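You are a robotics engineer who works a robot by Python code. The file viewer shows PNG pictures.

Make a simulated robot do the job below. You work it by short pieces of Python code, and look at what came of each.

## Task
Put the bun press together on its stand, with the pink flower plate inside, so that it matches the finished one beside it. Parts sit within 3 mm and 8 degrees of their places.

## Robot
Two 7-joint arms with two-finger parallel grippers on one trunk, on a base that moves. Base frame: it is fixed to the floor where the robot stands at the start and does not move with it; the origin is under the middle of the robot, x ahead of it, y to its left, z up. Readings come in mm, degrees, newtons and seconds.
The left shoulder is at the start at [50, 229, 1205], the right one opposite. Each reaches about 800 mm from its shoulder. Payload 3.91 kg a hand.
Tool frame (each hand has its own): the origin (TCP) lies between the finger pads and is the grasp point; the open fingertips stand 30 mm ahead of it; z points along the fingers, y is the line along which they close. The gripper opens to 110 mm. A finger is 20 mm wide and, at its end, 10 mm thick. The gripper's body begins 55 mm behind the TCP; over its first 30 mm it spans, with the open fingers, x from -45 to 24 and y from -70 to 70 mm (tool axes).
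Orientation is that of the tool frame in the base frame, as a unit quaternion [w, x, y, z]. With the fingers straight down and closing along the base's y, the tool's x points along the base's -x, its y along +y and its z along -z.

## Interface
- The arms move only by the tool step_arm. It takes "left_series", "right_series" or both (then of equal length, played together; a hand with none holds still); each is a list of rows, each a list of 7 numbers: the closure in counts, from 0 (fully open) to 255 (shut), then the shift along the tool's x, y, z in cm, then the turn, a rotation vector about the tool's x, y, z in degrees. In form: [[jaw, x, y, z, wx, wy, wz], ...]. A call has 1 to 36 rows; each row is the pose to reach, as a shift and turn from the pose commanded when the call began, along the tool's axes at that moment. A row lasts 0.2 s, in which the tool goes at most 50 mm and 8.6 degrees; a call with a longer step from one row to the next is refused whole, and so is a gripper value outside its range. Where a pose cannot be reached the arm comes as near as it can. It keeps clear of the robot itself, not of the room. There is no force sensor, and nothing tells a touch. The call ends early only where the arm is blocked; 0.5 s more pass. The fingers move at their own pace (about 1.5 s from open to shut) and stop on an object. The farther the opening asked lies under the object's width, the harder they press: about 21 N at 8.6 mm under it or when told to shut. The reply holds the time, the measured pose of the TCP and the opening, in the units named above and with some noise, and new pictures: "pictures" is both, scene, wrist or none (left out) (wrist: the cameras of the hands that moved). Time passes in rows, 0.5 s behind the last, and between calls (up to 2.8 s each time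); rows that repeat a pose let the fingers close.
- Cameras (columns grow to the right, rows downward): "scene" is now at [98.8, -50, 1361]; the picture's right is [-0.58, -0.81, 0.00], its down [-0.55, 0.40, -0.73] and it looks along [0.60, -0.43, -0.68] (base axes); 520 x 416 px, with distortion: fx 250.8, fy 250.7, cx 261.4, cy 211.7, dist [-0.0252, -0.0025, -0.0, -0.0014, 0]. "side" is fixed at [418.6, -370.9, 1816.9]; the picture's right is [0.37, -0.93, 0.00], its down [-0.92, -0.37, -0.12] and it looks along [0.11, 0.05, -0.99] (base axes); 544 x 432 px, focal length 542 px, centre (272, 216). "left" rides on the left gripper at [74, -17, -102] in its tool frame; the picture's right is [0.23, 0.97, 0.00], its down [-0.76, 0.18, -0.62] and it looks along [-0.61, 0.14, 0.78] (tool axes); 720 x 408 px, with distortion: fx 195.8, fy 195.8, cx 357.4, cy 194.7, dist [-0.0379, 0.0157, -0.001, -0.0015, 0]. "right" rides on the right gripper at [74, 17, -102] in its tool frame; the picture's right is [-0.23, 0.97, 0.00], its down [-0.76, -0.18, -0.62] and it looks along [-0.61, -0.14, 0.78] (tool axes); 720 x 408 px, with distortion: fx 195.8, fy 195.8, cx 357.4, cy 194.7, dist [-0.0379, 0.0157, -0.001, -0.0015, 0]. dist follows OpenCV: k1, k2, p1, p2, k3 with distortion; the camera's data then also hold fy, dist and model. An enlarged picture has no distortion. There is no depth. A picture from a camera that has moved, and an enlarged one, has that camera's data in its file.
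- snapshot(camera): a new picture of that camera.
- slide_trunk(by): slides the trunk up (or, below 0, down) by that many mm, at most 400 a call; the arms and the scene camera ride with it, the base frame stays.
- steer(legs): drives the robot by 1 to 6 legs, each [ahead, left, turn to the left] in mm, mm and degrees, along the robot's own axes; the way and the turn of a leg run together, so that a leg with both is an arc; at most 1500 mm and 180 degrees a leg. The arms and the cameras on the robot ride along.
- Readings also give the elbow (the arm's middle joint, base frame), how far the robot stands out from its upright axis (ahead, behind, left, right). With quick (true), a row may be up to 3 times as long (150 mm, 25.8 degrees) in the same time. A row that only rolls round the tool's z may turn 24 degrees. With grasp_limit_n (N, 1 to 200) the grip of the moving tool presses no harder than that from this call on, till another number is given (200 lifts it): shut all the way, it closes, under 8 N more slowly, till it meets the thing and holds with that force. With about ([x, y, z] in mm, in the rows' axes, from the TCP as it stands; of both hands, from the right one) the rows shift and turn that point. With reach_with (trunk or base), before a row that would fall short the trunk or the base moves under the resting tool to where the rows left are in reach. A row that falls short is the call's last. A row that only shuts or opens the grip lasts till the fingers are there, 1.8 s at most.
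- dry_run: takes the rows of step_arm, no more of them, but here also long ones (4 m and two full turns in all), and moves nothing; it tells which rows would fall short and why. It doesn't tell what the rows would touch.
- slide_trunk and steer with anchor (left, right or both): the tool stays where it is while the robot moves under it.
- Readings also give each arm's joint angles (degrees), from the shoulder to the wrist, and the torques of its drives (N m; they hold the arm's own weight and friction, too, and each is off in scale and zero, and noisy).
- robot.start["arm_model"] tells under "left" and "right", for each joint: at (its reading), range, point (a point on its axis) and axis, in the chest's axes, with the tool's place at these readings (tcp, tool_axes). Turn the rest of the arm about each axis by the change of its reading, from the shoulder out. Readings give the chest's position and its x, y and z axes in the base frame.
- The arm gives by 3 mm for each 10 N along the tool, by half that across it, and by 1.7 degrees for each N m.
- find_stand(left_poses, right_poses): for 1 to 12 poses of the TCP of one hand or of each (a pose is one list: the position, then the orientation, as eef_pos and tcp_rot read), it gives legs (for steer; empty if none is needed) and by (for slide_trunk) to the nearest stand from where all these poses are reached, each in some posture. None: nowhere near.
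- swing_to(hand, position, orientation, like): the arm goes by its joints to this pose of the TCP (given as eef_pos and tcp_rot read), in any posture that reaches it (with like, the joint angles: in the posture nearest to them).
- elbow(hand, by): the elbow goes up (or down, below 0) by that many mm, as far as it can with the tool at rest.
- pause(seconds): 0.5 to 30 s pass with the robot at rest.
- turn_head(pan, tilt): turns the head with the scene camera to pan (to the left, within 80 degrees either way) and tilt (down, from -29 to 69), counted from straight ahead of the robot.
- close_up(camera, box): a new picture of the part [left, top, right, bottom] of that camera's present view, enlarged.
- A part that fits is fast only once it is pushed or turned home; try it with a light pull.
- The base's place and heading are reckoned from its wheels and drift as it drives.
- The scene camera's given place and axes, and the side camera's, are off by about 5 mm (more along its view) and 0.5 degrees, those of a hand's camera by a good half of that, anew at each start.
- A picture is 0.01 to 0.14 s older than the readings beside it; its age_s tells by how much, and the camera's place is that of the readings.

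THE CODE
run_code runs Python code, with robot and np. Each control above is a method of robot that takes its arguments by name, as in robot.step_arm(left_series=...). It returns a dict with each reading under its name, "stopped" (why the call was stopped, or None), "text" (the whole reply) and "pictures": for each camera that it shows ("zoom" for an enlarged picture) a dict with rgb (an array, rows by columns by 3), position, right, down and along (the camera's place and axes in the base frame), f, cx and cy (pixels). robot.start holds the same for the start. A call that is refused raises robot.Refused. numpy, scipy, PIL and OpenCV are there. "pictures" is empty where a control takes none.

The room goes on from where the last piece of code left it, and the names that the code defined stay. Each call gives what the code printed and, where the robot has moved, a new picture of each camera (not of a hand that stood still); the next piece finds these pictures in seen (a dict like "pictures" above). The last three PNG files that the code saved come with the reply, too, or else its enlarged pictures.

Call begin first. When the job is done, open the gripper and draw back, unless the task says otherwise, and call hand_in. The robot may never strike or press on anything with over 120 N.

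Request:
begin()

```text
The code runs in /workdir/runs/start0.
time_s: 0.0
left_eef_pos: [351.2, -30.9, 1127.4]
left_tcp_rot: [0.001, 0.0, 1.0, 0.0]
left_grip_width: 110.3
left_joint angles: [103.1, 10.7, -82.4, 102.4, -75.1, 96.8, -86.6]
left_joint torques: [12.6, 0.48, 6.34, -0.96, 0.01, 0.02, 0.06]
left_elbow: [350.0, 267.7, 1277.8]
right_eef_pos: [280.7, -426.6, 1207.9]
right_tcp_rot: [0.0, 0.0, 1.0, 0.0]
right_grip_width: 109.8
right_joint angles: [34.1, 104.3, -3.7, 115.4, 115.7, -111.7, 25.6]
right_joint torques: [3.56, 8.96, 4.86, -2.1, 0.03, -0.01, 0.04]
right_elbow: [24.6, -530.6, 1279.2]
trunk travel left (down, up): [-425.0, 78.0]
robot x, y, heading: [-0.1, 3.4, 0.3]
stands out: [413.0, 295.0, 318.0, 597.0]
chest position: [-0.0, -0.1, 1205.1]
chest axes: [[1.0, 0.0, 0.0], [0.0, 1.0, 0.0], [0.0, 0.0, 1.0]]
head pan, tilt: [-35.7, 42.9]
at 0 s; pictures: scene, right, left, side
```

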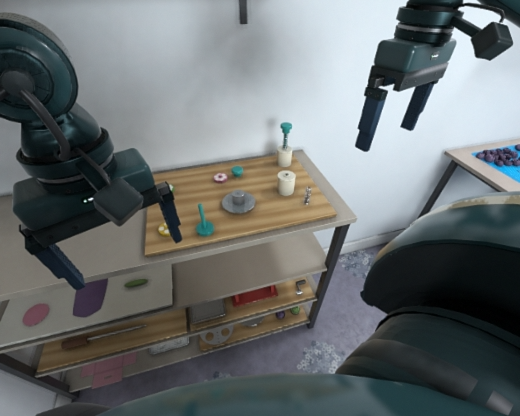

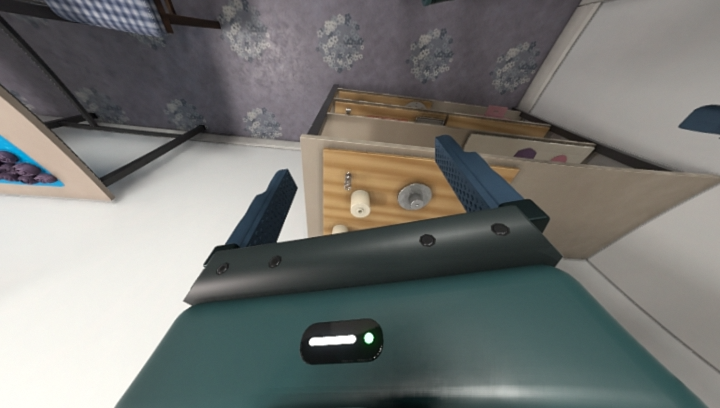

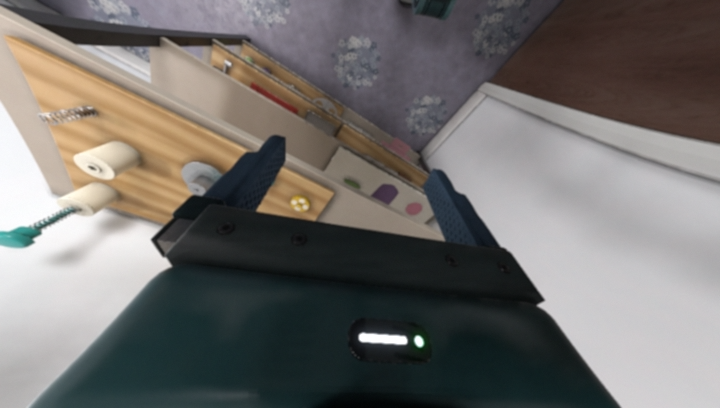

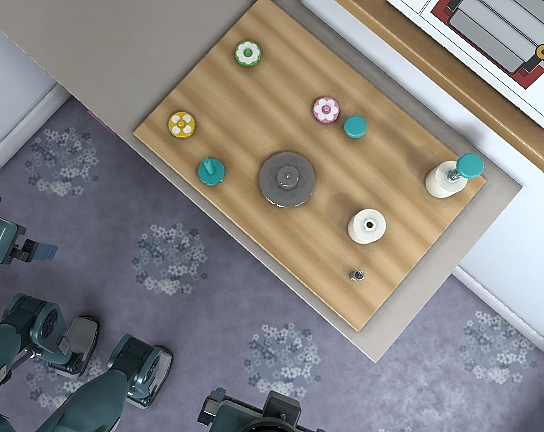

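```python
from PIL import Image
print(robot.start.keys())
print(robot.start['text'] if 'text' in robot.start else '')
print(robot.start['arm_model'])
for k,v in robot.start['pictures'].items(): print(k,{a:b for a,b in v.items() if a!='rgb'})
r=robot.close_up(camera='scene',box=[140,110,340,270]); Image.fromarray(r['pictures']['zoom']['rgb']).save('a.png'); print(r['text'])
r=robot.close_up(camera='side',box=[130,20,330,220]); Image.fromarray(r['pictures']['zoom']['rgb']).save('b.png')
r=robot.close_up(camera='side',box=[300,90,500,290]); Image.fromarray(r['pictures']['zoom']['rgb']).save('c.png')
print({a:b for a,b in r['pictures']['zoom'].items() if a!='rgb'}, r['pictures']['zoom']['rgb'].shape)
```

```text
dict_keys(['stopped', 'text', 'time_s', 'left_eef_pos', 'left_tcp_rot', 'left_grip_width', 'left_joint angles', 'left_joint torques', 'left_elbow', 'right_eef_pos', 'right_tcp_rot', 'right_grip_width', 'right_joint angles', 'right_joint torques', 'right_elbow', 'trunk travel left (down, up)', 'robot x, y, heading', 'stands out', 'chest position', 'chest axes', 'head pan, tilt', 'pictures', 'arm_model'])
time_s: 0.0
left_eef_pos: [351.2, -30.9, 1127.4]
left_tcp_rot: [0.001, 0.0, 1.0, 0.0]
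left_grip_width: 110.3
left_joint angles: [103.1, 10.7, -82.4, 102.4, -75.1, 96.8, -86.6]
left_joint torques: [12.6, 0.48, 6.34, -0.96, 0.01, 0.02, 0.06]
left_elbow: [350.0, 267.7, 1277.8]
right_eef_pos: [280.7, -426.6, 1207.9]
right_tcp_rot: [0.0, 0.0, 1.0, 0.0]
right_grip_width: 109.8
right_joint angles: [34.1, 104.3, -3.7, 115.4, 115.7, -111.7, 25.6]
right_joint torques: [3.56, 8.96, 4.86, -2.1, 0.03, -0.01, 0.04]
right_elbow: [24.6, -530.6, 1279.2]
trunk travel left (down, up): [-425.0, 78.0]
robot x, y, heading: [-0.1, 3.4, 0.3]
stands out: [413.0, 295.0, 318.0, 597.0]
chest position: [-0.0, -0.1, 1205.1]
chest axes: [[1.0, 0.0, 0.0], [0.0, 1.0, 0.0], [0.0, 0.0, 1.0]]
head pan, tilt: [-35.7, 42.9]
{'left': {'at': [103.15, 10.71, -82.44, 102.41, -75.14, 96.77, -86.55], 'range': [[-66.0, 170.0], [-23.0, 147.0], [-147.0, 147.0], [2.0, 144.0], [-164.0, 164.0], [-115.0, 115.0], [-172.0, 172.0]], 'point': [[50.0, 164.6, 0.0], [50.0, 229.0, 0.0], [139.0, 246.3, 20.8], [349.6, 267.1, 72.7], [363.2, 171.4, 89.1], [351.0, -30.8, 113.2], [351.0, -30.8, 58.2]], 'axis': [[0.0, -1.0, 0.0], [-0.2275, 0.0, 0.9738], [-0.9568, -0.1859, -0.2235], [0.2493, -0.1293, -0.9598], [0.0596, 0.9912, -0.118], [0.9982, -0.06, 0.0002], [-0.0001, 0.0001, 1.0]], 'slides': [False, False, False, False, False, False, False], 'tcp': [351.1, -30.8, -76.8], 'tool_axes': [[-1.0, -0.0001, -0.0001], [-0.0001, 1.0, -0.0001], [0.0001, -0.0001, -1.0]]}, 'right': {'at': [34.1, 104.34, -3.7, 115.39, 115.73, -111.75, 25.61], 'range': [[-66.0, 170.0], [-23.0, 147.0], [-147.0, 147.0], [2.0, 144.0], [-164.0, 164.0], [-115.0, 115.0], [-172.0, 172.0]], 'point': [[50.0, -164.6, 0.0], [50.0, -229.0, 0.0], [37.1, -319.1, 19.1], [24.2, -529.7, 73.7], [109.5, -508.8, 117.4], [280.4, -427.0, 193.0], [280.4, -427.0, 138.0]],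 'axis': [[0.0, -1.0, 0.0], [-0.8281, 0.0, -0.5606], [-0.1388, -0.9688, 0.2051], [-0.4887, 0.2471, 0.8367], [0.8377, 0.401, 0.3708], [0.4319, -0.9019, -0.0003], [0.0001, 0.0004, -1.0]], 'slides': [False, False, False, False, False, False, False], 'tcp': [280.4, -426.9, 3.0], 'tool_axes': [[-1.0, 0.0003, -0.0001], [0.0003, 1.0, 0.0004], [0.0001, 0.0004, -1.0]]}}
scene {'position': array([  98.8,  -50. , 1361. ]), 'right': array([-0.5837, -0.812 ,  0.    ]), 'down': array([-0.5524,  0.397 , -0.733 ]), 'along': array([ 0.5952, -0.4278, -0.6803]), 'f': 250.8, 'cx': 261.4, 'cy': 211.7, 'fy': 250.7, 'dist': array([-0.0252, -0.0025, -0.    , -0.0014,  0.    ]), 'model': 'radial', 'age_s': 0.099}
right {'position': array([ 206.2, -409.8, 1310.2]), 'right': array([ 0.2266,  0.974 , -0.0014]), 'down': array([ 0.7625, -0.1765,  0.6224]), 'along': array([ 0.606 , -0.1421, -0.7826]), 'f': 195.8, 'cx': 357.4, 'cy': 194.7, 'fy': 195.8, 'dist': array([-0.0379,  0.0157, -0.001 , -0.0015,  0.    ]), 'model': 'radial', 'age_s': 0.118}
left {'position': array([ 278.4,  -48.3, 1230.7]), 'right': array([-2.278e-01,  9.737e-01,  9.000e-04]), 'down': array([0.7619, 0.1777, 0.6228]), 'along': array([ 0.6063,  0.1425, -0.7824]), 'f': 195.8, 'cx': 357.4, 'cy': 194.7, 'fy': 195.8, 'dist': array([-0.0379,  0.0157, -0.001 , -0.0015,  0.    ]), 'model': 'radial', 'age_s': 0.098}
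side {'position': array([ 418.6, -370.9, 1816.9]), 'right': array([ 0.3749, -0.9271,  0.    ]), 'down': array([-0.92  , -0.3721, -0.123 ]), 'along': array([ 0.114 ,  0.0461, -0.9924]), 'f': 541.8, 'cx': 272.0, 'cy': 216.0, 'age_s': 0.092}
2.58 times; it has an f, cx and cy of its own
{'position': array([ 418.6, -370.9, 1816.9]), 'right': array([ 0.3749, -0.9271,  0.    ]), 'down': array([-0.92  , -0.3721, -0.123 ]), 'along': array([ 0.114 ,  0.0461, -0.9924]), 'f': 1170.3, 'cx': -4.5, 'cy': 272.2, 'age_s': 0.092} (432, 544, 3)
at 0 s; pictures: a.png, b.png, c.png
```

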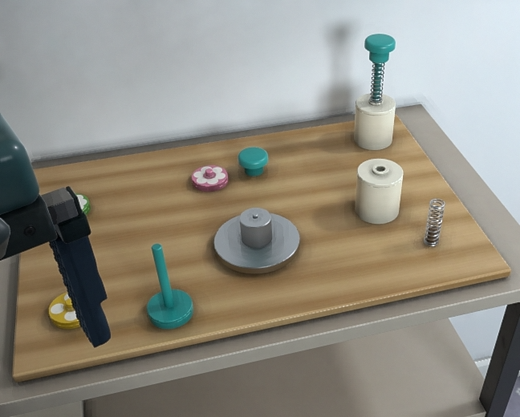

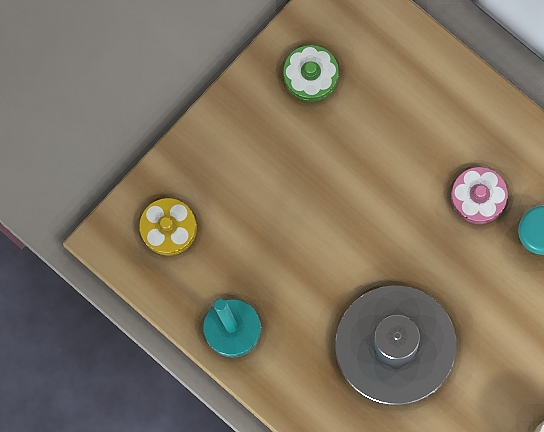

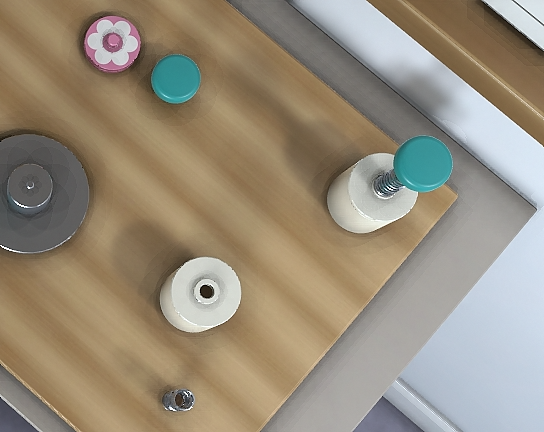

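```python
def zoom(cam,box):
    r=robot.close_up(camera=cam,box=[int(b) for b in box]); return r['pictures']['zoom']
def mosaic(ims,name,cols=2):
    ims=[i['rgb'] if isinstance(i,dict) else i for i in ims]
    h=max(i.shape[0] for i in ims); w=max(i.shape[1] for i in ims)
    rows=(len(ims)+cols-1)//cols
    M=np.zeros((rows*h,cols*w,3),np.uint8)
    for k,i in enumerate(ims):
        M[(k//cols)*h:(k//cols)*h+i.shape[0],(k%cols)*w:(k%cols)*w+i.shape[1]]=i
    Image.fromarray(M).save(name)
Z={}
Z['s_fin']=zoom('scene',[250,115,320,171])
Z['s_plate']=zoom('scene',[195,150,265,206])
Z['s_stand']=zoom('scene',[190,185,260,241])
Z['s_sleeve']=zoom('scene',[260,160,330,216])
mosaic([Z[k] for k in ['s_fin','s_plate','s_stand','s_sleeve']],'a.png')
Z['t_fin']=zoom('side',[410,140,500,212])
Z['t_plate']=zoom('side',[295,82,385,154])
Z['t_stand']=zoom('side',[243,144,333,216])
Z['t_sleeve']=zoom('side',[318,205,418,285])
Z['t_pl']=zoom('side',[155,110,255,190])
mosaic([Z[k] for k in ['t_fin','t_plate','t_stand','t_sleeve','t_pl']],'b.png',3)
```

```text
at 0 s; pictures: a.png, b.png
```

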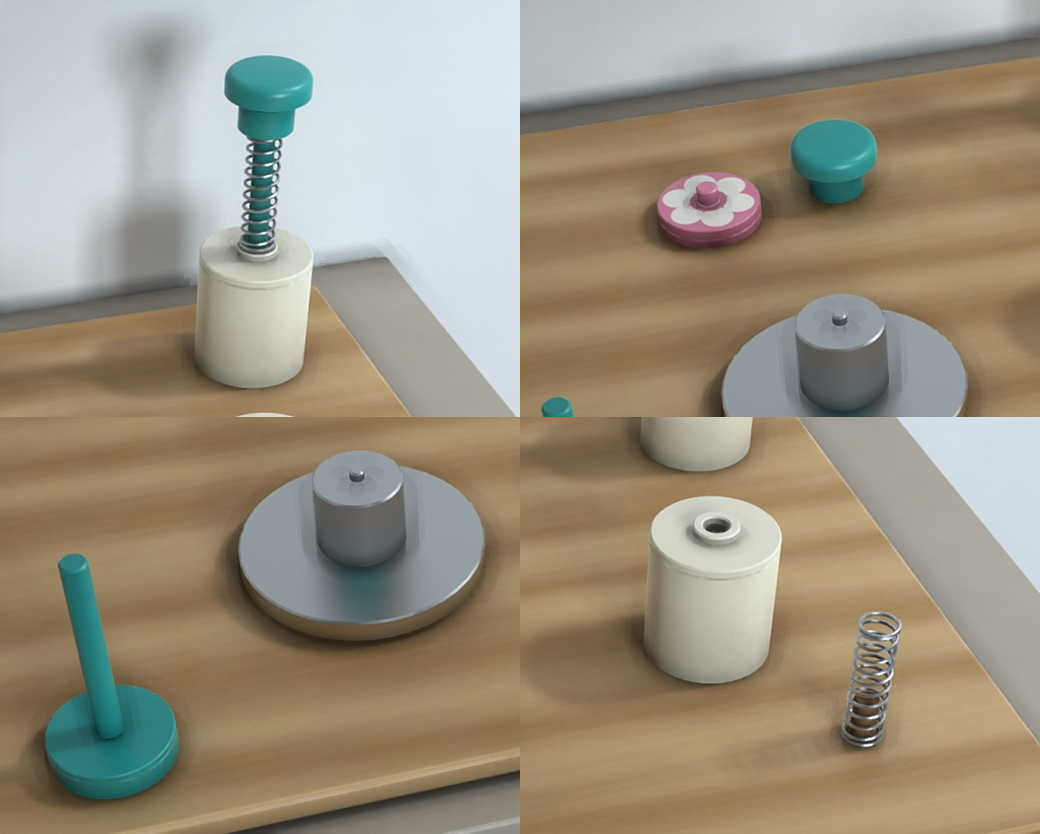

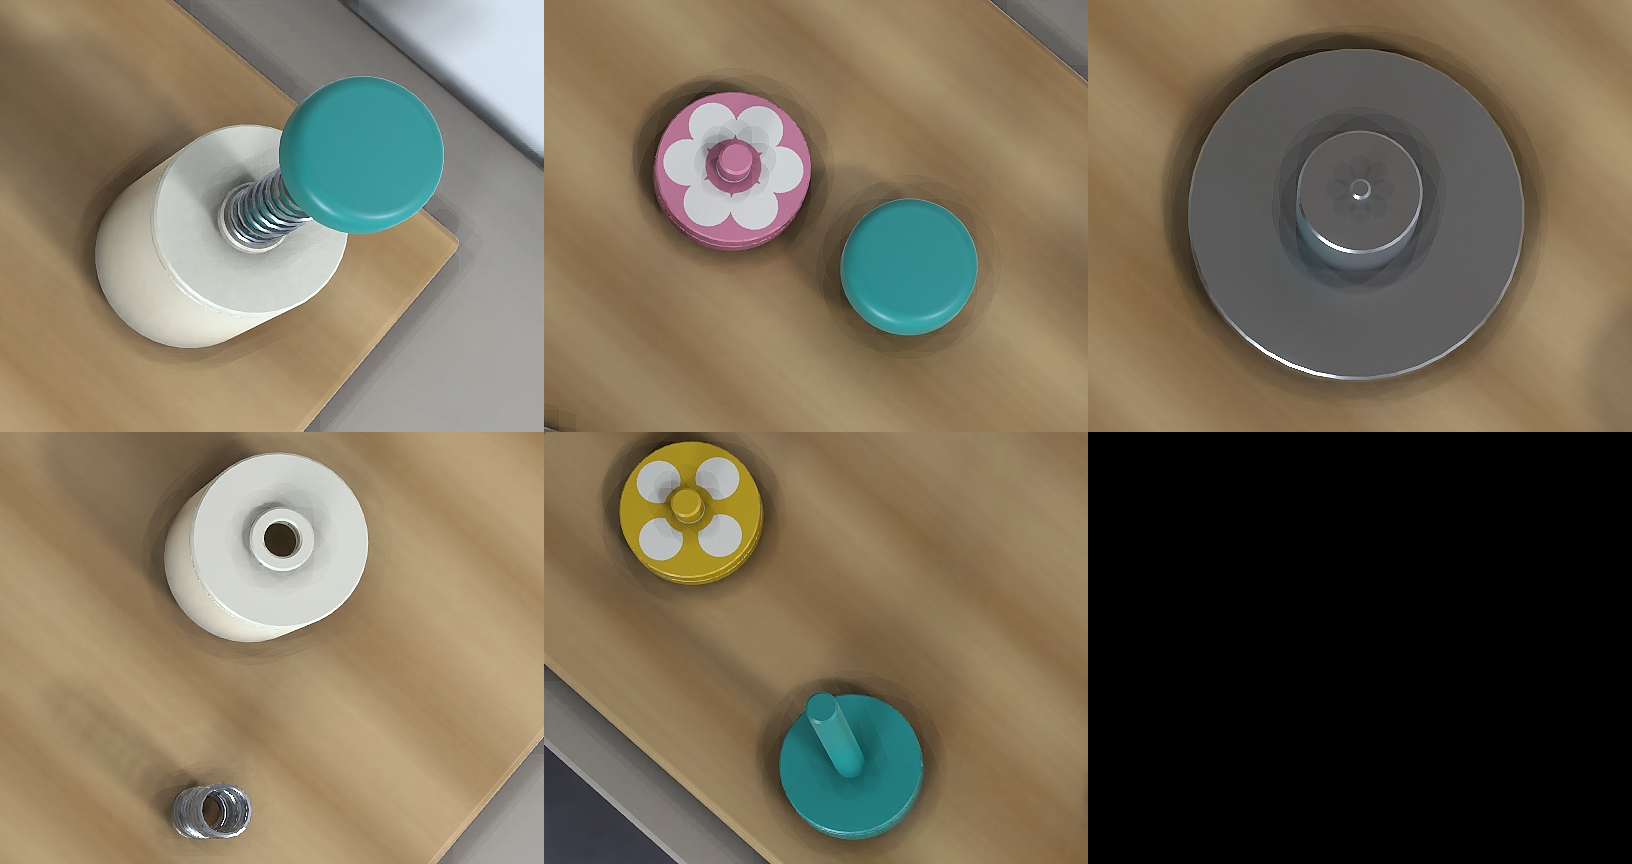

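```python
import cv2
from scipy.spatial.transform import Rotation as Rot
np.set_printoptions(precision=2,suppress=True)
def ray(p,u,v):
    fy=p.get('fy',p['f'])
    x=(u-p['cx'])/p['f']; y=(v-p['cy'])/fy
    if 'dist' in p and p['dist'] is not None:
        K=np.array([[p['f'],0,p['cx']],[0,fy,p['cy']],[0,0,1.]])
        x,y=cv2.undistortPoints(np.array([[[u,v]]],float),K,np.array(p['dist'],float))[0,0]
    d=x*np.array(p['right'])+y*np.array(p['down'])+np.array(p['along'])
    return np.array(p['position'],float),d/np.linalg.norm(d)
def tri(*obs):
    A=np.zeros((3,3));b=np.zeros(3);rs=[ray(*o) for o in obs]
    for o,d in rs:
        M=np.eye(3)-np.outer(d,d);A+=M;b+=M@o
    X=np.linalg.solve(A,b)
    return X,[round(float(np.linalg.norm(np.cross(X-o,d))),2) for o,d in rs]
def onz(p,u,v,z):
    o,d=ray(p,u,v); return o+d*(z-o[2])/d[2]
def proj(p,X):
    X=np.atleast_2d(np.array(X,float))-np.array(p['position'])
    c=np.stack([X@p['right'],X@p['down'],X@p['along']],1)
    fy=p.get('fy',p['f'])
    K=np.array([[p['f'],0,p['cx']],[0,fy,p['cy']],[0,0,1.]])
    d=np.array(p['dist'],float) if 'dist' in p and p['dist'] is not None else np.zeros(5)
    return cv2.projectPoints(c,np.zeros(3),np.zeros(3),K,d)[0][:,0]
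print(Z['s_fin']['rgb'].shape)
H=Z['s_fin']['rgb'].shape[0]
print('fin knob',tri((Z['s_fin'],269,77),(Z['t_fin'],361,153)))
print('fin sleeve top',tri((Z['s_fin'],256,255),(Z['t_fin'],250,219)))
print('pink stub',tri((Z['s_plate'],187,188),(Z['t_plate'],192,158)))
print('pink top',tri((Z['s_plate'],189,201),(Z['t_plate'],189,167)))
print('knob',tri((Z['s_plate'],313,143),(Z['t_plate'],365,265)))
print('pin',tri((Z['s_plate'],319,316),(Z['t_stand'],273,188)))
print('pedestal',tri((Z['s_plate'],321,322),(Z['t_stand'],272,191)))
print('standdisc',tri((Z['s_stand'],362,543-H),(Z['t_stand'],268,213)))
print('collar',tri((Z['s_sleeve'],197,526-H),(Z['t_sleeve'],282,107)))
print('sleeve top',tri((Z['s_sleeve'],196,534-H),(Z['t_sleeve'],280,108)))
print('spring',tri((Z['s_sleeve'],359,627-H),(Z['t_sleeve'],226,378)))
print('spring bot',tri((Z['s_sleeve'],343,737-H),(Z['t_sleeve'],196,381)))
print('rod',tri((Z['s_stand'],74,562-H),(Z['t_pl'],278,274)))
print('pl disc',tri((Z['s_stand'],111,731-H),(Z['t_pl'],307,333)))
print('board corner',tri((Z['s_fin'],317,288),(Z['t_fin'],458,241)))
print({k:Z[k]['f'] for k in Z})
```

```text
(417, 520, 3)
fin knob (array([ 696.15, -581.8 , 1010.68]), [1.27, 1.27])
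fin sleeve top (array([ 697.07, -582.4 ,  922.48]), [1.36, 1.36])
pink stub (array([ 742.29, -344.48,  882.38]), [1.01, 1.01])
pink top (array([ 741.72, -344.41,  875.66]), [1.08, 1.08])
knob (array([ 728.34, -403.23,  891.1 ]), [1.36, 1.36])
pin (array([ 598.49, -327.18,  909.99]), [1.17, 1.17])
pedestal (array([ 597.96, -327.3 ,  907.33]), [0.94, 0.94])
standdisc (array([ 597.96, -326.99,  874.44]), [1.1, 1.1])
collar (array([ 568.97, -484.05,  925.84]), [1.38, 1.38])
sleeve top (array([ 569.16, -484.09,  921.76]), [1.42, 1.42])
spring (array([ 486.33, -498.31,  918.84]), [1.84, 1.84])
spring bot (array([ 485.63, -497.93,  862.84]), [1.45, 1.45])
rod (array([ 561.28, -197.72,  956.57]), [0.44, 0.44])
pl disc (array([ 560.17, -197.72,  876.81]), [0.95, 0.95])
board corner (array([ 731.66, -656.48,  864.04]), [0.64, 0.64])
{'s_fin': 1848.5, 's_plate': 1859.0, 's_stand': 1861.3, 's_sleeve': 1854.3, 't_fin': 3250.9, 't_plate': 3250.9, 't_stand': 3250.9, 't_sleeve': 2925.8, 't_pl': 2925.8}
at 0 s; pictures: none, as the robot has not moved
```

```python
S0=robot.start['pictures']['side']; C0=robot.start['pictures']['scene']
print('table corner',tri((S0,376,362),(C0,357,220)))
print('board fr corner',tri((S0,360,331),(C0,337,215)))
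print('board fl corner',tri((S0,133,133),(C0,145,255)))
for uv in [(376,362),(0,30),(522,187)]: print(onz(S0,*uv,850))
for uv in [(95,320),(170,350),(130,405),(60,375)]: print('wheel',onz(S0,*uv,50))
print('green',onz(S0,247,53,875),'yellow',onz(S0,181,124,875))
r=robot.turn_head(pan=0,tilt=69); Image.fromarray(r['pictures']['scene']['rgb']).save('a.png')
r=robot.turn_head(pan=-75,tilt=50); Image.fromarray(r['pictures']['scene']['rgb']).save('b.png')
r=robot.turn_head(pan=30,tilt=40); Image.fromarray(r['pictures']['scene']['rgb']).save('c.png')
r=robot.turn_head(pan=-35.7,tilt=42.9)
print(r['text'])
```

```text
table corner (array([ 360.69, -591.93,  836.02]), [1.64, 1.64])
board fr corner (array([ 400.63, -543.51,  852.69]), [1.69, 1.69])
board fl corner (array([573.82, -37.58, 864.  ]), [0.4, 0.4])
[ 360.19 -589.76  850.  ]
[664.48 279.63 850.  ]
[ 748.38 -725.73  850.  ]
wheel [ 96.75 111.77  50.  ]
wheel [ 100.54 -148.73   50.  ]
wheel [-102.25  -99.06   50.  ]
wheel [-101.39  143.91   50.  ]
green [ 786.81 -172.91  875.  ] yellow [ 619.53 -113.98  875.  ]
time_s: 7.3
left_eef_pos: [351.2, -30.9, 1127.4]
left_tcp_rot: [0.001, 0.0, 1.0, 0.0]
left_grip_width: 110.3
left_joint angles: [103.2, 10.7, -82.4, 102.4, -75.1, 96.8, -86.6]
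left_joint torques: [12.39, 0.54, 6.45, -1.13, 0.03, 0.0, 0.05]
left_elbow: [350.0, 267.7, 1277.8]
right_eef_pos: [280.7, -426.6, 1207.9]
right_tcp_rot: [0.0, 0.0, 1.0, 0.0]
right_grip_width: 109.8
right_joint angles: [34.1, 104.3, -3.7, 115.4, 115.7, -111.7, 25.6]
right_joint torques: [3.87, 8.87, 4.52, -1.91, 0.04, 0.02, 0.03]
right_elbow: [24.6, -530.6, 1279.2]
trunk travel left (down, up): [-425.0, 78.0]
robot x, y, heading: [-0.1, 3.4, 0.3]
stands out: [413.0, 295.0, 318.0, 597.0]
chest position: [-0.0, -0.1, 1205.1]
chest axes: [[1.0, 0.0, 0.0], [0.0, 1.0, 0.0], [0.0, 0.0, 1.0]]
head pan, tilt: [-35.8, 43.0]
at 7 s; pictures: scene, side, a.png, b.png, c.png
```

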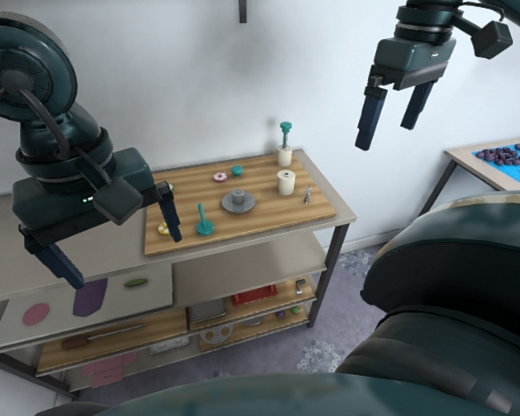

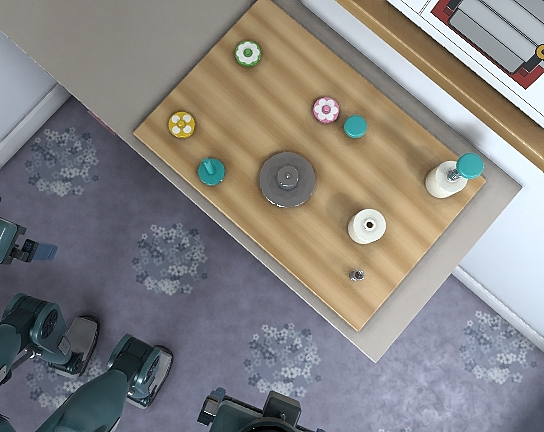

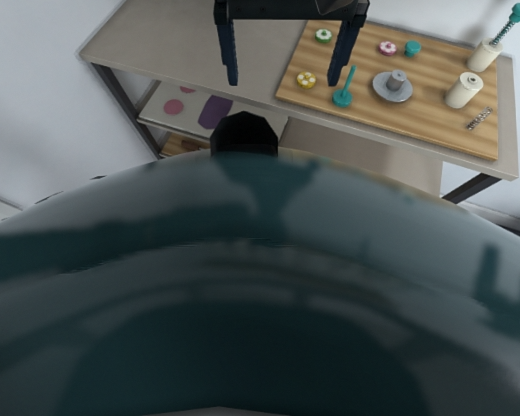

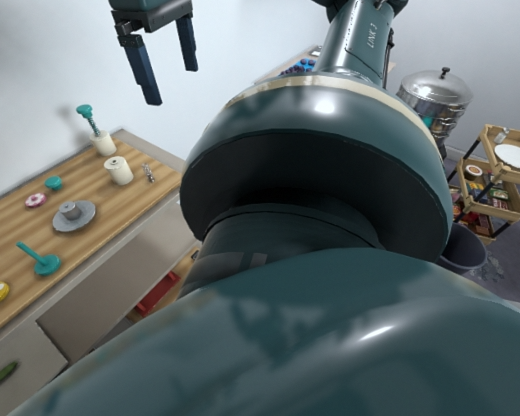

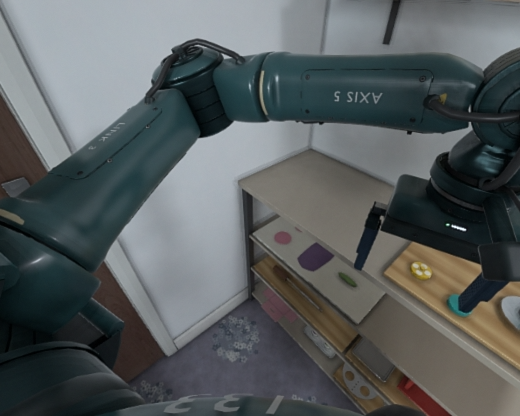

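```python
r=robot.steer(legs=[[0,0,-19.5],[230,-20,0]])
print(r['text'])
r=robot.turn_head(pan=-10,tilt=48)
```

```text
time_s: 10.4
left_eef_pos: [531.0, -238.0, 1128.4]
left_tcp_rot: [0.0, 0.164, 0.986, 0.001]
left_grip_width: 110.3
left_joint angles: [103.1, 10.7, -82.4, 102.4, -75.1, 96.8, -86.6]
left_joint torques: [12.62, 0.91, 6.25, -1.01, 0.04, 0.01, 0.02]
left_elbow: [626.4, 46.5, 1279.1]
right_eef_pos: [337.0, -589.3, 1206.5]
right_tcp_rot: [0.0, 0.165, 0.986, 0.0]
right_grip_width: 109.8
right_joint angles: [34.1, 104.4, -3.7, 115.4, 115.7, -111.7, 25.6]
right_joint torques: [3.05, 8.47, 4.84, -2.01, 0.02, 0.0, 0.05]
right_elbow: [61.5, -602.6, 1279.9]
trunk travel left (down, up): [-425.0, 78.0]
robot x, y, heading: [210.4, -91.6, -18.8]
stands out: [413.0, 295.0, 317.0, 597.0]
chest position: [207.6, -94.0, 1205.3]
chest axes: [[0.9464, -0.323, -0.0004], [0.323, 0.9464, 0.0001], [0.0004, -0.0002, 1.0]]
head pan, tilt: [-35.8, 43.0]
at 12 s; pictures: scene, right, left, side
```

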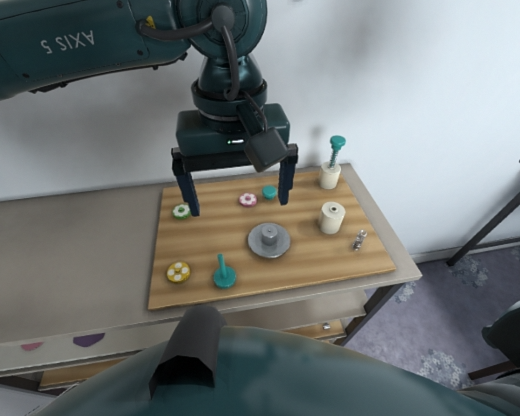

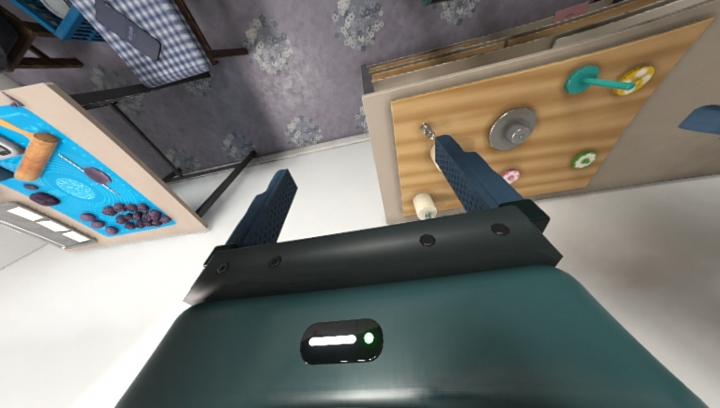

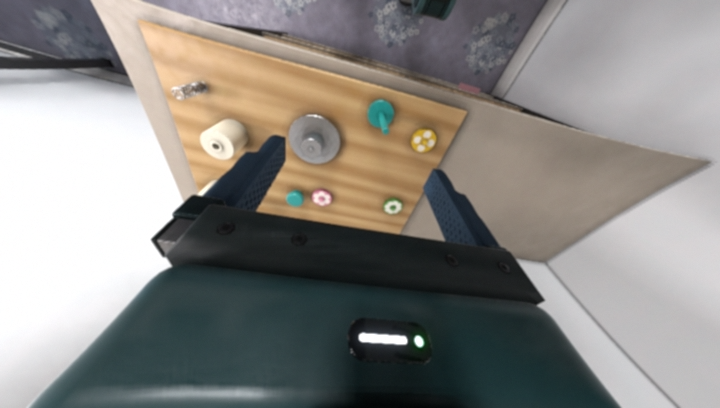

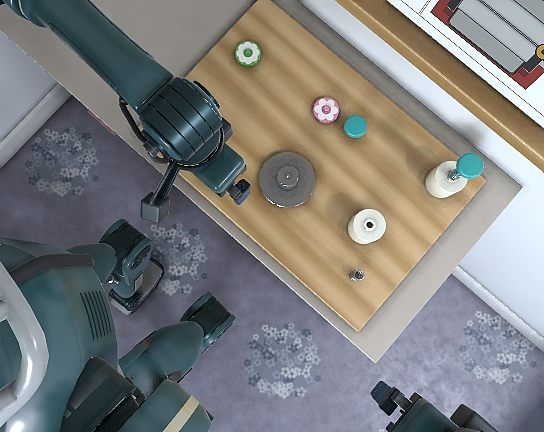

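```python
HD=np.radians(-19.3)
T=np.array([[np.cos(HD),-np.sin(HD),0],[np.sin(HD),np.cos(HD),0],[0,0,1]])  # table->base
def B(*p): return T@np.array(p if len(p)==3 else p[0],float)
def A(p): return T.T@np.array(p,float)
def q2R(q): return Rot.from_quat([q[1],q[2],q[3],q[0]]).as_matrix()
def R2q(R):
    q=Rot.from_matrix(R).as_quat(); return [float(q[3]),float(q[0]),float(q[1]),float(q[2])]
def axes(z,x):
    z=np.array(z,float);z/=np.linalg.norm(z);x=np.array(x,float);x-=z*(x@z);x/=np.linalg.norm(x)
    return T@np.stack([x,np.cross(z,x),z],1)
last=r
def pose(h,r=None):
    r=r or last
    return np.array(r[h+'_eef_pos'],float),q2R(r[h+'_tcp_rot'])
JAW={'left':0,'right':0}
def rows_to(h,P,R,jaw=None,v=30,w=7.0,start=None):
    p0,R0=start or pose(h)
    d=R0.T@(np.array(P)-p0); rv=np.degrees(Rot.from_matrix(R0.T@R).as_rotvec())
    n=int(max(1,np.ceil(np.linalg.norm(d)/v),np.ceil(np.linalg.norm(rv)/w)))
    j=JAW[h] if jaw is None else jaw
    return [[j,*map(float,d*k/n/10),*map(float,rv*k/n)] for k in range(1,n+1)]
def show(h=None):
    for k in ([h] if h else ['left','right']):
        p,R=pose(k)
        print(k,'abz',A(p),'z',np.round(T.T@R[:,2],3).tolist(),'x',np.round(T.T@R[:,0],3).tolist(),'w',last[k+'_grip_width'],'J',last[k+'_joint angles'],'tq',last[k+'_joint torques'],'elb',A(last[k+'_elbow']))
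def step(h,rows,**kw):
    global last
    last=robot.step_arm(**{h+'_series':rows},**kw); JAW[h]=rows[-1][0]
    if last['stopped']: print('STOPPED',last['stopped'])
    extra=[l for l in last['text'].split('\n') if not any(l.startswith(s) for s in ['time_s','left_','right_','trunk travel','robot x','stands out','chest ','head pan'])]
    if extra: print(extra)
    return last
def go(h,abz,R=None,jaw=None,v=30,w=7.0,**kw):
    R=pose(h)[1] if R is None else R
    rows=rows_to(h,B(abz),R,jaw,v,w)
    assert len(rows)<=36,len(rows)
    return step(h,rows,**kw)
def rel(h,d,v=10,jaw=None,hold=0,**kw):
    p,R=pose(h); rows=rows_to(h,p+B(d),R,jaw,v); rows+= [rows[-1]]*hold
    return step(h,rows,**kw)
def dry(h,abz,R):
    return robot.dry_run(**{h+'_series':rows_to(h,B(abz),R,v=40,w=8)})['text']
DOWN=axes([0,0,-1],[-1,0,0])
t=np.radians(25)
OBS=axes([0,-np.cos(t),-np.sin(t)],[-1,0,0])
show()
print(dry('left',[746,70,1000],OBS))
print(dry('right',[814,-80,895],DOWN))
print(dry('right',[821,-140,895],DOWN))
print(dry('right',[814,-80,1000],DOWN))
print(dry('right',[672,-111,1100],DOWN))
```

```text
left abz [ 580.04  -49.15 1128.6 ] z [-0.0, 0.002, -1.0] x [-1.0, -0.007, 0.0] w 110.3 J [103.2, 10.7, -82.4, 102.4, -75.1, 96.8, -86.6] tq [12.43, 1.04, 6.09, -1.1, 0.05, 0.01, 0.02] elb [ 575.83  250.92 1279.1 ]
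right abz [ 512.93 -444.77 1206.6 ] z [0.0, 0.0, -1.0] x [-1.0, -0.005, 0.0] w 109.8 J [34.1, 104.3, -3.7, 115.4, 115.7, -111.7, 25.6] tq [3.65, 9.01, 5.05, -2.17, 0.05, 0.03, 0.01] elb [ 255.24 -549.73 1279.4 ]
every row is in reach
right hand would fall short: row 11, 12, 13, 14, 15 (row 11: joint 1, 2 at its end (1 is at the shoulder); short by 30.0 mm and 0.0 degrees; another posture of the arm reaches the last pose; with reach_with the robot looks for a place from which the rows are in reach)
right hand would fall short: row 11, 12, 13, 14 (row 11: joint 1, 2 at its end (1 is at the shoulder); short by 33.0 mm and 0.0 degrees; another posture of the arm reaches the last pose; with reach_with the robot looks for a place from which the rows are in reach)
right hand would fall short: row 10, 11, 12, 13 (row 10: joint 1, 2 at its end (1 is at the shoulder); short by 25.0 mm and 0.0 degrees; another posture of the arm reaches the last pose; with reach_with the robot looks for a place from which the rows are in reach)
right hand would fall short: row 10 (row 10: joint 1, 2 at its end (1 is at the shoulder); short by 22.0 mm and 0.0 degrees; another posture of the arm reaches the last pose; with reach_with the robot looks for a place from which the rows are in reach)
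at 12 s; pictures: scene, side
```

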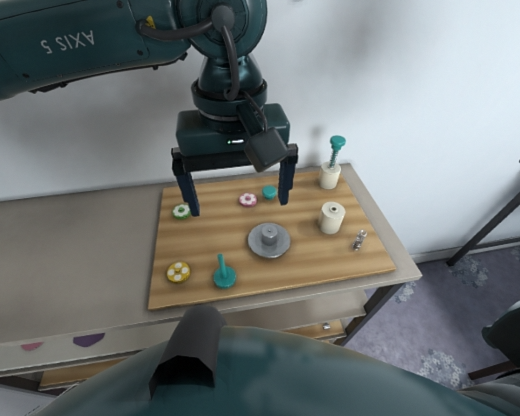

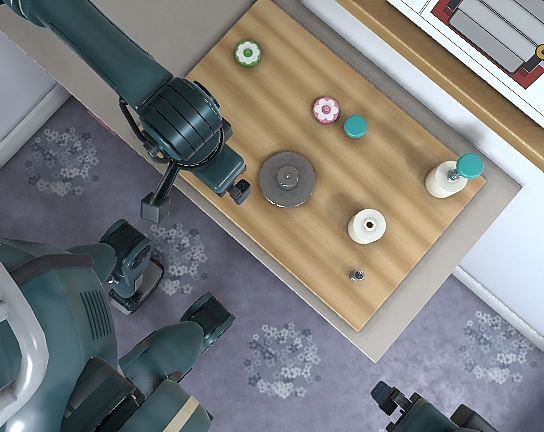

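```python
from scipy.optimize import least_squares
AM=robot.start['arm_model']
def fk(h,q,r=None):
    r=r or last; m=AM[h]
    Rr=np.eye(3); tt=np.zeros(3); pts=[]
    for i in range(7):
        ax=np.array(m['axis'][i]); ax=ax/np.linalg.norm(ax); pt=np.array(m['point'][i])
        pts.append(Rr@pt+tt)
        Ri=Rot.from_rotvec(ax*np.radians(q[i]-m['at'][i])).as_matrix()
        tt=Rr@(pt-Ri@pt)+tt; Rr=Rr@Ri
    C=np.array(r['chest axes']).T; c=np.array(r['chest position'])
    return C@(Rr@np.array(m['tcp'])+tt)+c, C@Rr@np.array(m['tool_axes']).T, [C@p+c for p in pts]
def ik(h,abz,R,q0,wq=0.02):
    lo,hi=np.array(AM[h]['range']).T; P=B(abz); q0=np.clip(q0,lo+3,hi-3)
    def f(q):
        p,Rq,_=fk(h,q)
        return np.r_[p-P,np.degrees(Rot.from_matrix(R.T@Rq).as_rotvec())*3,(q-q0)*wq]
    s=least_squares(f,q0,bounds=(lo+2,hi-2))
    return s.x,np.linalg.norm(s.fun[:6]),A(fk(h,s.x)[2][3])
for h in ['left','right']: print(fk(h,last[h+'_joint angles'])[0],pose(h)[0])
rng=np.random.default_rng(0); lo,hi=np.array(AM['right']['range']).T
for k in range(14):
    print(*ik('right',[672,-111,1000],DOWN,rng.uniform(lo,hi),0.005))
go('left',[700,70,1100],OBS)
go('left',[746,70,1000],OBS,pictures='wrist')
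show('left')
```

```text
[ 530.04 -236.57 1128.98] [ 531.2 -238.1 1128.6]
[ 335.55 -588.57 1208.17] [ 337.1 -589.3 1206.6]
[ 118.89   24.07 -145.     91.56  -16.85   45.89  170.  ] 123.26072730039124 [ 539.74 -362.6  1329.98]
[ 108.74  -21.    145.     59.72 -125.83  -91.54  -19.97] 128.14764631354066 [ 561.44 -146.02 1284.17]
[ 108.74  -21.    145.     59.72 -125.83  -91.54  -19.97] 128.1476458933142 [ 561.44 -146.02 1284.17]
[-50.59 145.    23.91 113.43  -9.84  20.05 170.  ] 121.58898765992447 [ 491.78 -418.18 1355.3 ]
[  20.42   -7.39   -1.45  114.43 -162.    113.    170.  ] 127.08449769422104 [ 404.64 -207.19  924.2 ]
[  62.23   24.22  -57.67  101.58 -112.6   113.   -114.11] 0.002238913514170873 [ 541.16 -358.33 1079.75]
[  79.18   30.21  -79.33  101.58  -98.17   96.89 -109.54] 0.0008414613342334815 [ 553.66 -385.48 1156.74]
[ 106.13   27.61 -113.01  101.58  -78.54   72.48 -110.24] 0.0018433081504428965 [ 554.26 -373.89 1276.46]
[ 108.73  -21.    145.     59.69 -125.84  -91.55  -19.94] 128.1476453433531 [ 561.45 -146.02 1284.12]
[  62.25   24.22  -57.68  101.59   67.42 -113.     65.91] 0.0029064697862399053 [ 541.19 -358.35 1079.83]
[  70.05   27.84  -67.81  101.59   74.73 -105.31   68.7 ] 0.0016918893893741614 [ 548.39 -374.93 1115.87]
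[ 168.    145.    144.78  142.    162.     66.1  -125.88] 215.17009807175495 [ 242.04 -417.28  947.02]
[-50.59 145.    23.9  113.43  -9.84  20.05 170.  ] 121.58898762363738 [ 491.78 -418.18 1355.3 ]
[  64.78   25.58  -61.01  101.59   69.97 -110.44   66.99] 0.0013295485944823406 [ 543.85 -364.65 1091.65]
["left joints allow a turn about the tool's z of: [30.0, -360.0]"]
["left joints allow a turn about the tool's z of: [10.0, -360.0]"]
left abz [ 743.65   71.82 1000.  ] z [0.001, -0.904, -0.428] x [-1.0, -0.003, 0.005] w 110.3 J [55.6, 40.2, -59.3, 82.6, -57.4, 60.8, -160.6] tq [14.28, 2.6, 6.38, 3.31, 0.69, -0.36, 0.13] elb [ 486.71  397.08 1072.3 ]
at 15 s; pictures: scene, left, side
```

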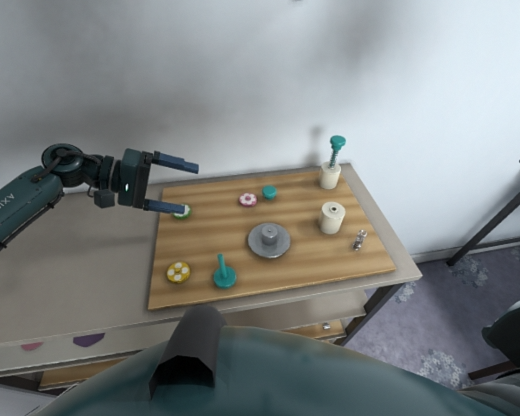

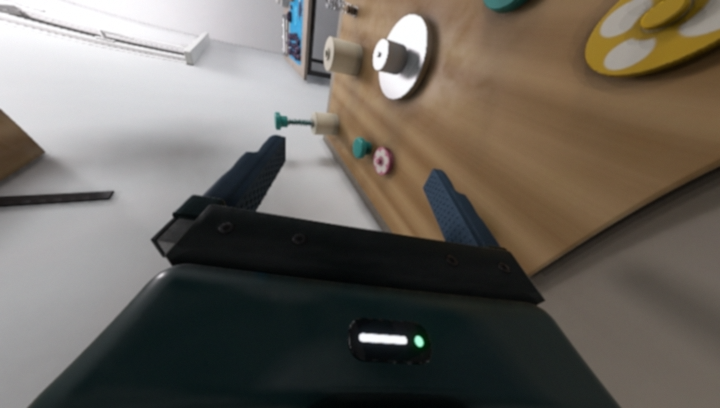

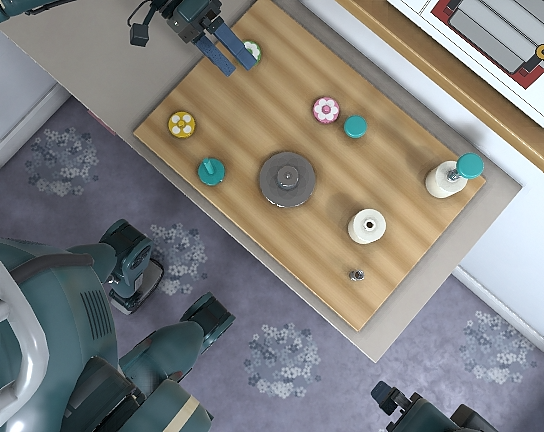

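```python
q0=np.array(last['right_joint angles'])
q1,e,el=ik('right',[560,-260,1150],DOWN,np.array([95,30,-90,105,85,-90,70.]),0.05)
print(q1,e,el)
for s in np.linspace(0,1,7):
    p,R,pts=fk('right',q0+(q1-q0)*s); print(A(p),T.T@R[:,2],A(pts[3]),A(pts[5]))
for P in [[814,-80,895],[821,-140,895],[594,-2,950],[623,-310,920]]:
    print(P,*ik('right',P,DOWN,q1))
```

```text
[ 106.14   63.54  -79.22  126.16  111.33 -105.64   66.74] 0.03593207133646208 [ 429.59 -516.28 1252.15]
[ 511.13 -444.62 1208.17] [ 0.  0. -1.] [ 255.62 -549.61 1278.83] [ 510.95 -444.8  1398.17]
[ 519.85 -427.6  1181.21] [ 0.01  0.1  -0.99] [ 269.51 -556.86 1243.32] [ 518.83 -446.65 1370.25]
[ 533.2  -398.42 1161.92] [-0.    0.17 -0.99] [ 295.56 -558.67 1217.07] [ 533.33 -430.48 1349.19]
[ 546.47 -361.7  1151.24] [-0.01  0.2  -0.98] [ 329.71 -555.15 1203.71] [ 549.09 -398.99 1337.53]
[ 555.99 -322.82 1147.59] [-0.02  0.18 -0.98] [ 366.95 -546.6  1205.27] [ 560.73 -356.45 1334.53]
[ 560.23 -287.27 1148.04] [-0.02  0.11 -0.99] [ 401.91 -533.47 1221.94] [ 564.63 -308.2  1336.83]
[ 560.03 -259.98 1149.99] [-0. -0. -1.] [ 429.59 -516.28 1252.15] [ 560.03 -259.99 1339.99]
[814, -80, 895] [ 80.3    6.72 -97.06  47.91  88.23 -77.49  42.44] 0.03452784175444549 [ 584.4  -262.85 1150.57]
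[821, -140, 895] [ 80.36  14.79 -96.51  52.04  88.06 -77.22  38.46] 0.029451140940162896 [ 579.51 -306.25 1152.  ]
[594, -2, 950] [ 83.32  13.86 -95.08 104.43  82.02 -85.19  91.66] 0.009029441125751323 [ 582.82 -301.23 1167.92]
[623, -310, 920] [ 81.09  66.09 -97.82 114.84  79.81 -77.12  50.61] 0.007453689391738105 [ 422.67 -522.94 1180.32]
at 15 s; pictures: none, as the robot has not moved
```

```python
last=robot.swing_to(hand='right',position=B(560,-260,1150).tolist(),orientation=R2q(DOWN),like=[float(x) for x in q1])
print(last['text'][-300:]); show()
print(dry('right',[814,-80,895],DOWN))
print(dry('right',[672,-111,1000],DOWN))
```

```text
28.8, 1249.0]
trunk travel left (down, up): [-425.0, 78.0]
robot x, y, heading: [210.9, -91.8, -18.8]
stands out: [563.0, 295.0, 490.0, 561.0]
chest position: [209.6, -94.8, 1204.0]
chest axes: [[0.9464, -0.323, -0.0001], [0.323, 0.9464, -0.0002], [0.0001, 0.0001, 1.0]]
head pan, tilt: [-10.1, 47.9]
left abz [743.84  71.89 999.7 ] z [0.002, -0.903, -0.43] x [-1.0, -0.004, 0.004] w 110.3 J [56.2, 40.4, -60.1, 82.8, -56.9, 60.4, -160.6] tq [13.95, 2.65, 5.83, 2.97, 0.7, -0.26, 0.14] elb [ 487.74  398.08 1076.4 ]
right abz [ 561.05 -259.66 1150.  ] z [-0.002, -0.0, -1.0] x [-1.0, 0.003, 0.002] w 109.8 J [105.5, 63.6, -78.1, 126.3, 111.5, -106.2, 67.1] tq [8.47, -0.74, 5.05, -1.62, -0.04, 0.1, 0.06] elb [ 432.45 -514.8  1249.  ]
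every row is in reach
every row is in reach
at 18 s; pictures: scene, right, side
```

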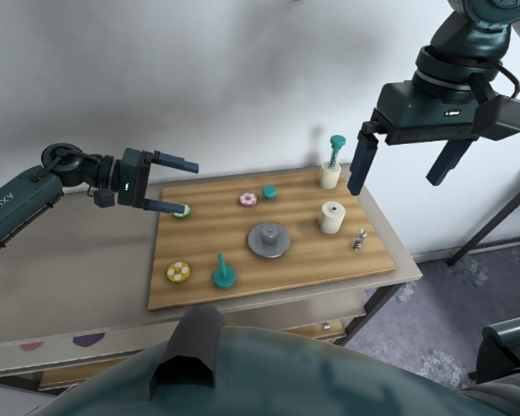

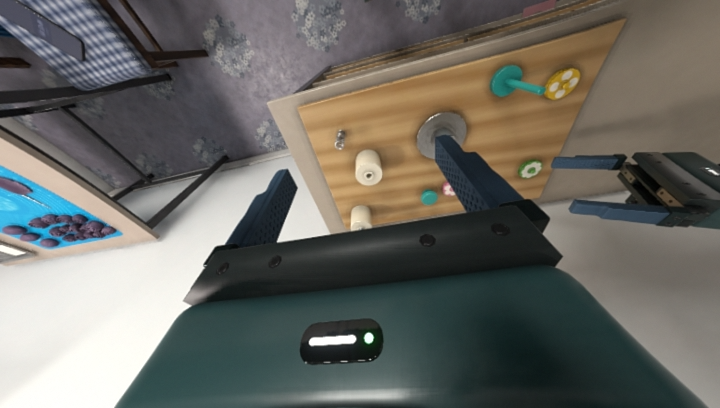

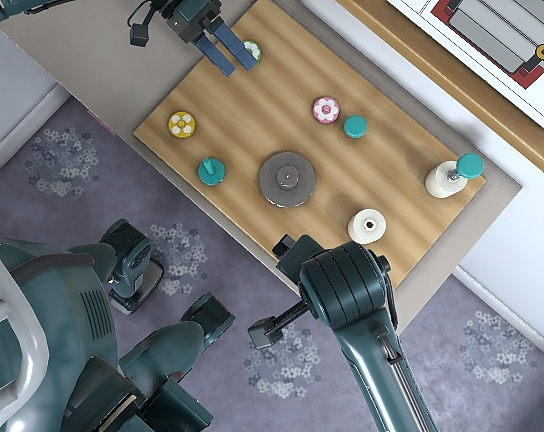

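```python
YAW=axes([0,0,-1],[0,-1,0])
go('right',[672,-111,1080],YAW)
go('right',[672,-111,975],YAW,v=20)
show()
SZ={'scene':(520,416),'side':(544,432),'left':(720,408),'right':(720,408)}
def snap(cam):
    global last
    r=robot.snapshot(camera=cam); return r['pictures'][cam]
def look(cam,abz,mm=80,full=None):
    p=full or snap(cam); X=B(abz); u,v=proj(p,X)[0]
    dep=(X-p['position'])@p['along']; hh=max(mm/2*p['f']/dep,SZ[cam][1]/12)
    W,Hh=SZ[cam]; hw=hh*1.25
    l=np.clip(u-hw,0,max(0,W-2*hw)); t_=np.clip(v-hh,0,max(0,Hh-2*hh))
    return zoom(cam,[l,t_,min(W,l+2*hw),min(Hh,t_+2*hh)])
def circ(c,rad,n=120):
    th=np.linspace(0,2*np.pi,n,endpoint=False)
    return (T@(np.array(c,float)[:,None]+np.stack([rad*np.cos(th),rad*np.sin(th),0*th]))).T
def draw(p,circs=(),pts=(),s=1,col=(255,0,0)):
    im=np.ascontiguousarray(p['rgb']).copy()
    if s!=1: im=cv2.resize(im,None,fx=s,fy=s,interpolation=cv2.INTER_CUBIC)
    for c,rad in circs:
        for u,v in proj(p,circ(c,rad,int(max(16,rad*3)))): cv2.circle(im,(int(round(u*s)),int(round(v*s))),1,col,-1)
    for x in pts:
        u,v=proj(p,B(x))[0]; cv2.drawMarker(im,(int(round(u*s)),int(round(v*s))),(0,0,255),cv2.MARKER_CROSS,10,1)
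    return im
ST=A([598.2,-327.2,907.3]); print(ST)
V1={c:look(c,ST,70) for c in ['right','left','scene']}
mosaic([draw(V1[c],[(ST,17.5)]) for c in V1],'a.png')
print([(V1[c]['f'],V1[c]['rgb'].shape) for c in V1])
print(robot.snapshot(camera='right')['text'])
```

```text
["right joints allow a turn about the tool's z of: [190.0, -150.0]"]
["right joints allow a turn about the tool's z of: [190.0, -150.0]"]
left abz [743.75  71.86 999.9 ] z [0.002, -0.904, -0.428] x [-1.0, -0.004, 0.003] w 110.3 J [55.8, 40.3, -60.1, 82.4, -57.0, 60.3, -161.2] tq [13.64, 2.07, 6.13, 2.96, 0.71, -0.25, 0.09] elb [ 483.56  396.4  1076.6 ]
right abz [ 671.53 -109.5   975.6 ] z [0.006, 0.001, -1.0] x [0.001, -1.0, -0.001] w 109.8 J [82.6, 30.9, -88.8, 101.8, 82.9, -88.5, -18.7] tq [12.84, 0.87, 6.11, 0.85, -0.02, 0.07, 0.0] elb [ 554.76 -389.64 1173.3 ]
[ 672.73 -111.1   907.3 ]
[(1036.1, (411, 720, 3)), (1141.5, (411, 720, 3)), (1489.9, (417, 520, 3))]
taken
at 23 s; pictures: scene, right, side, a.png
```

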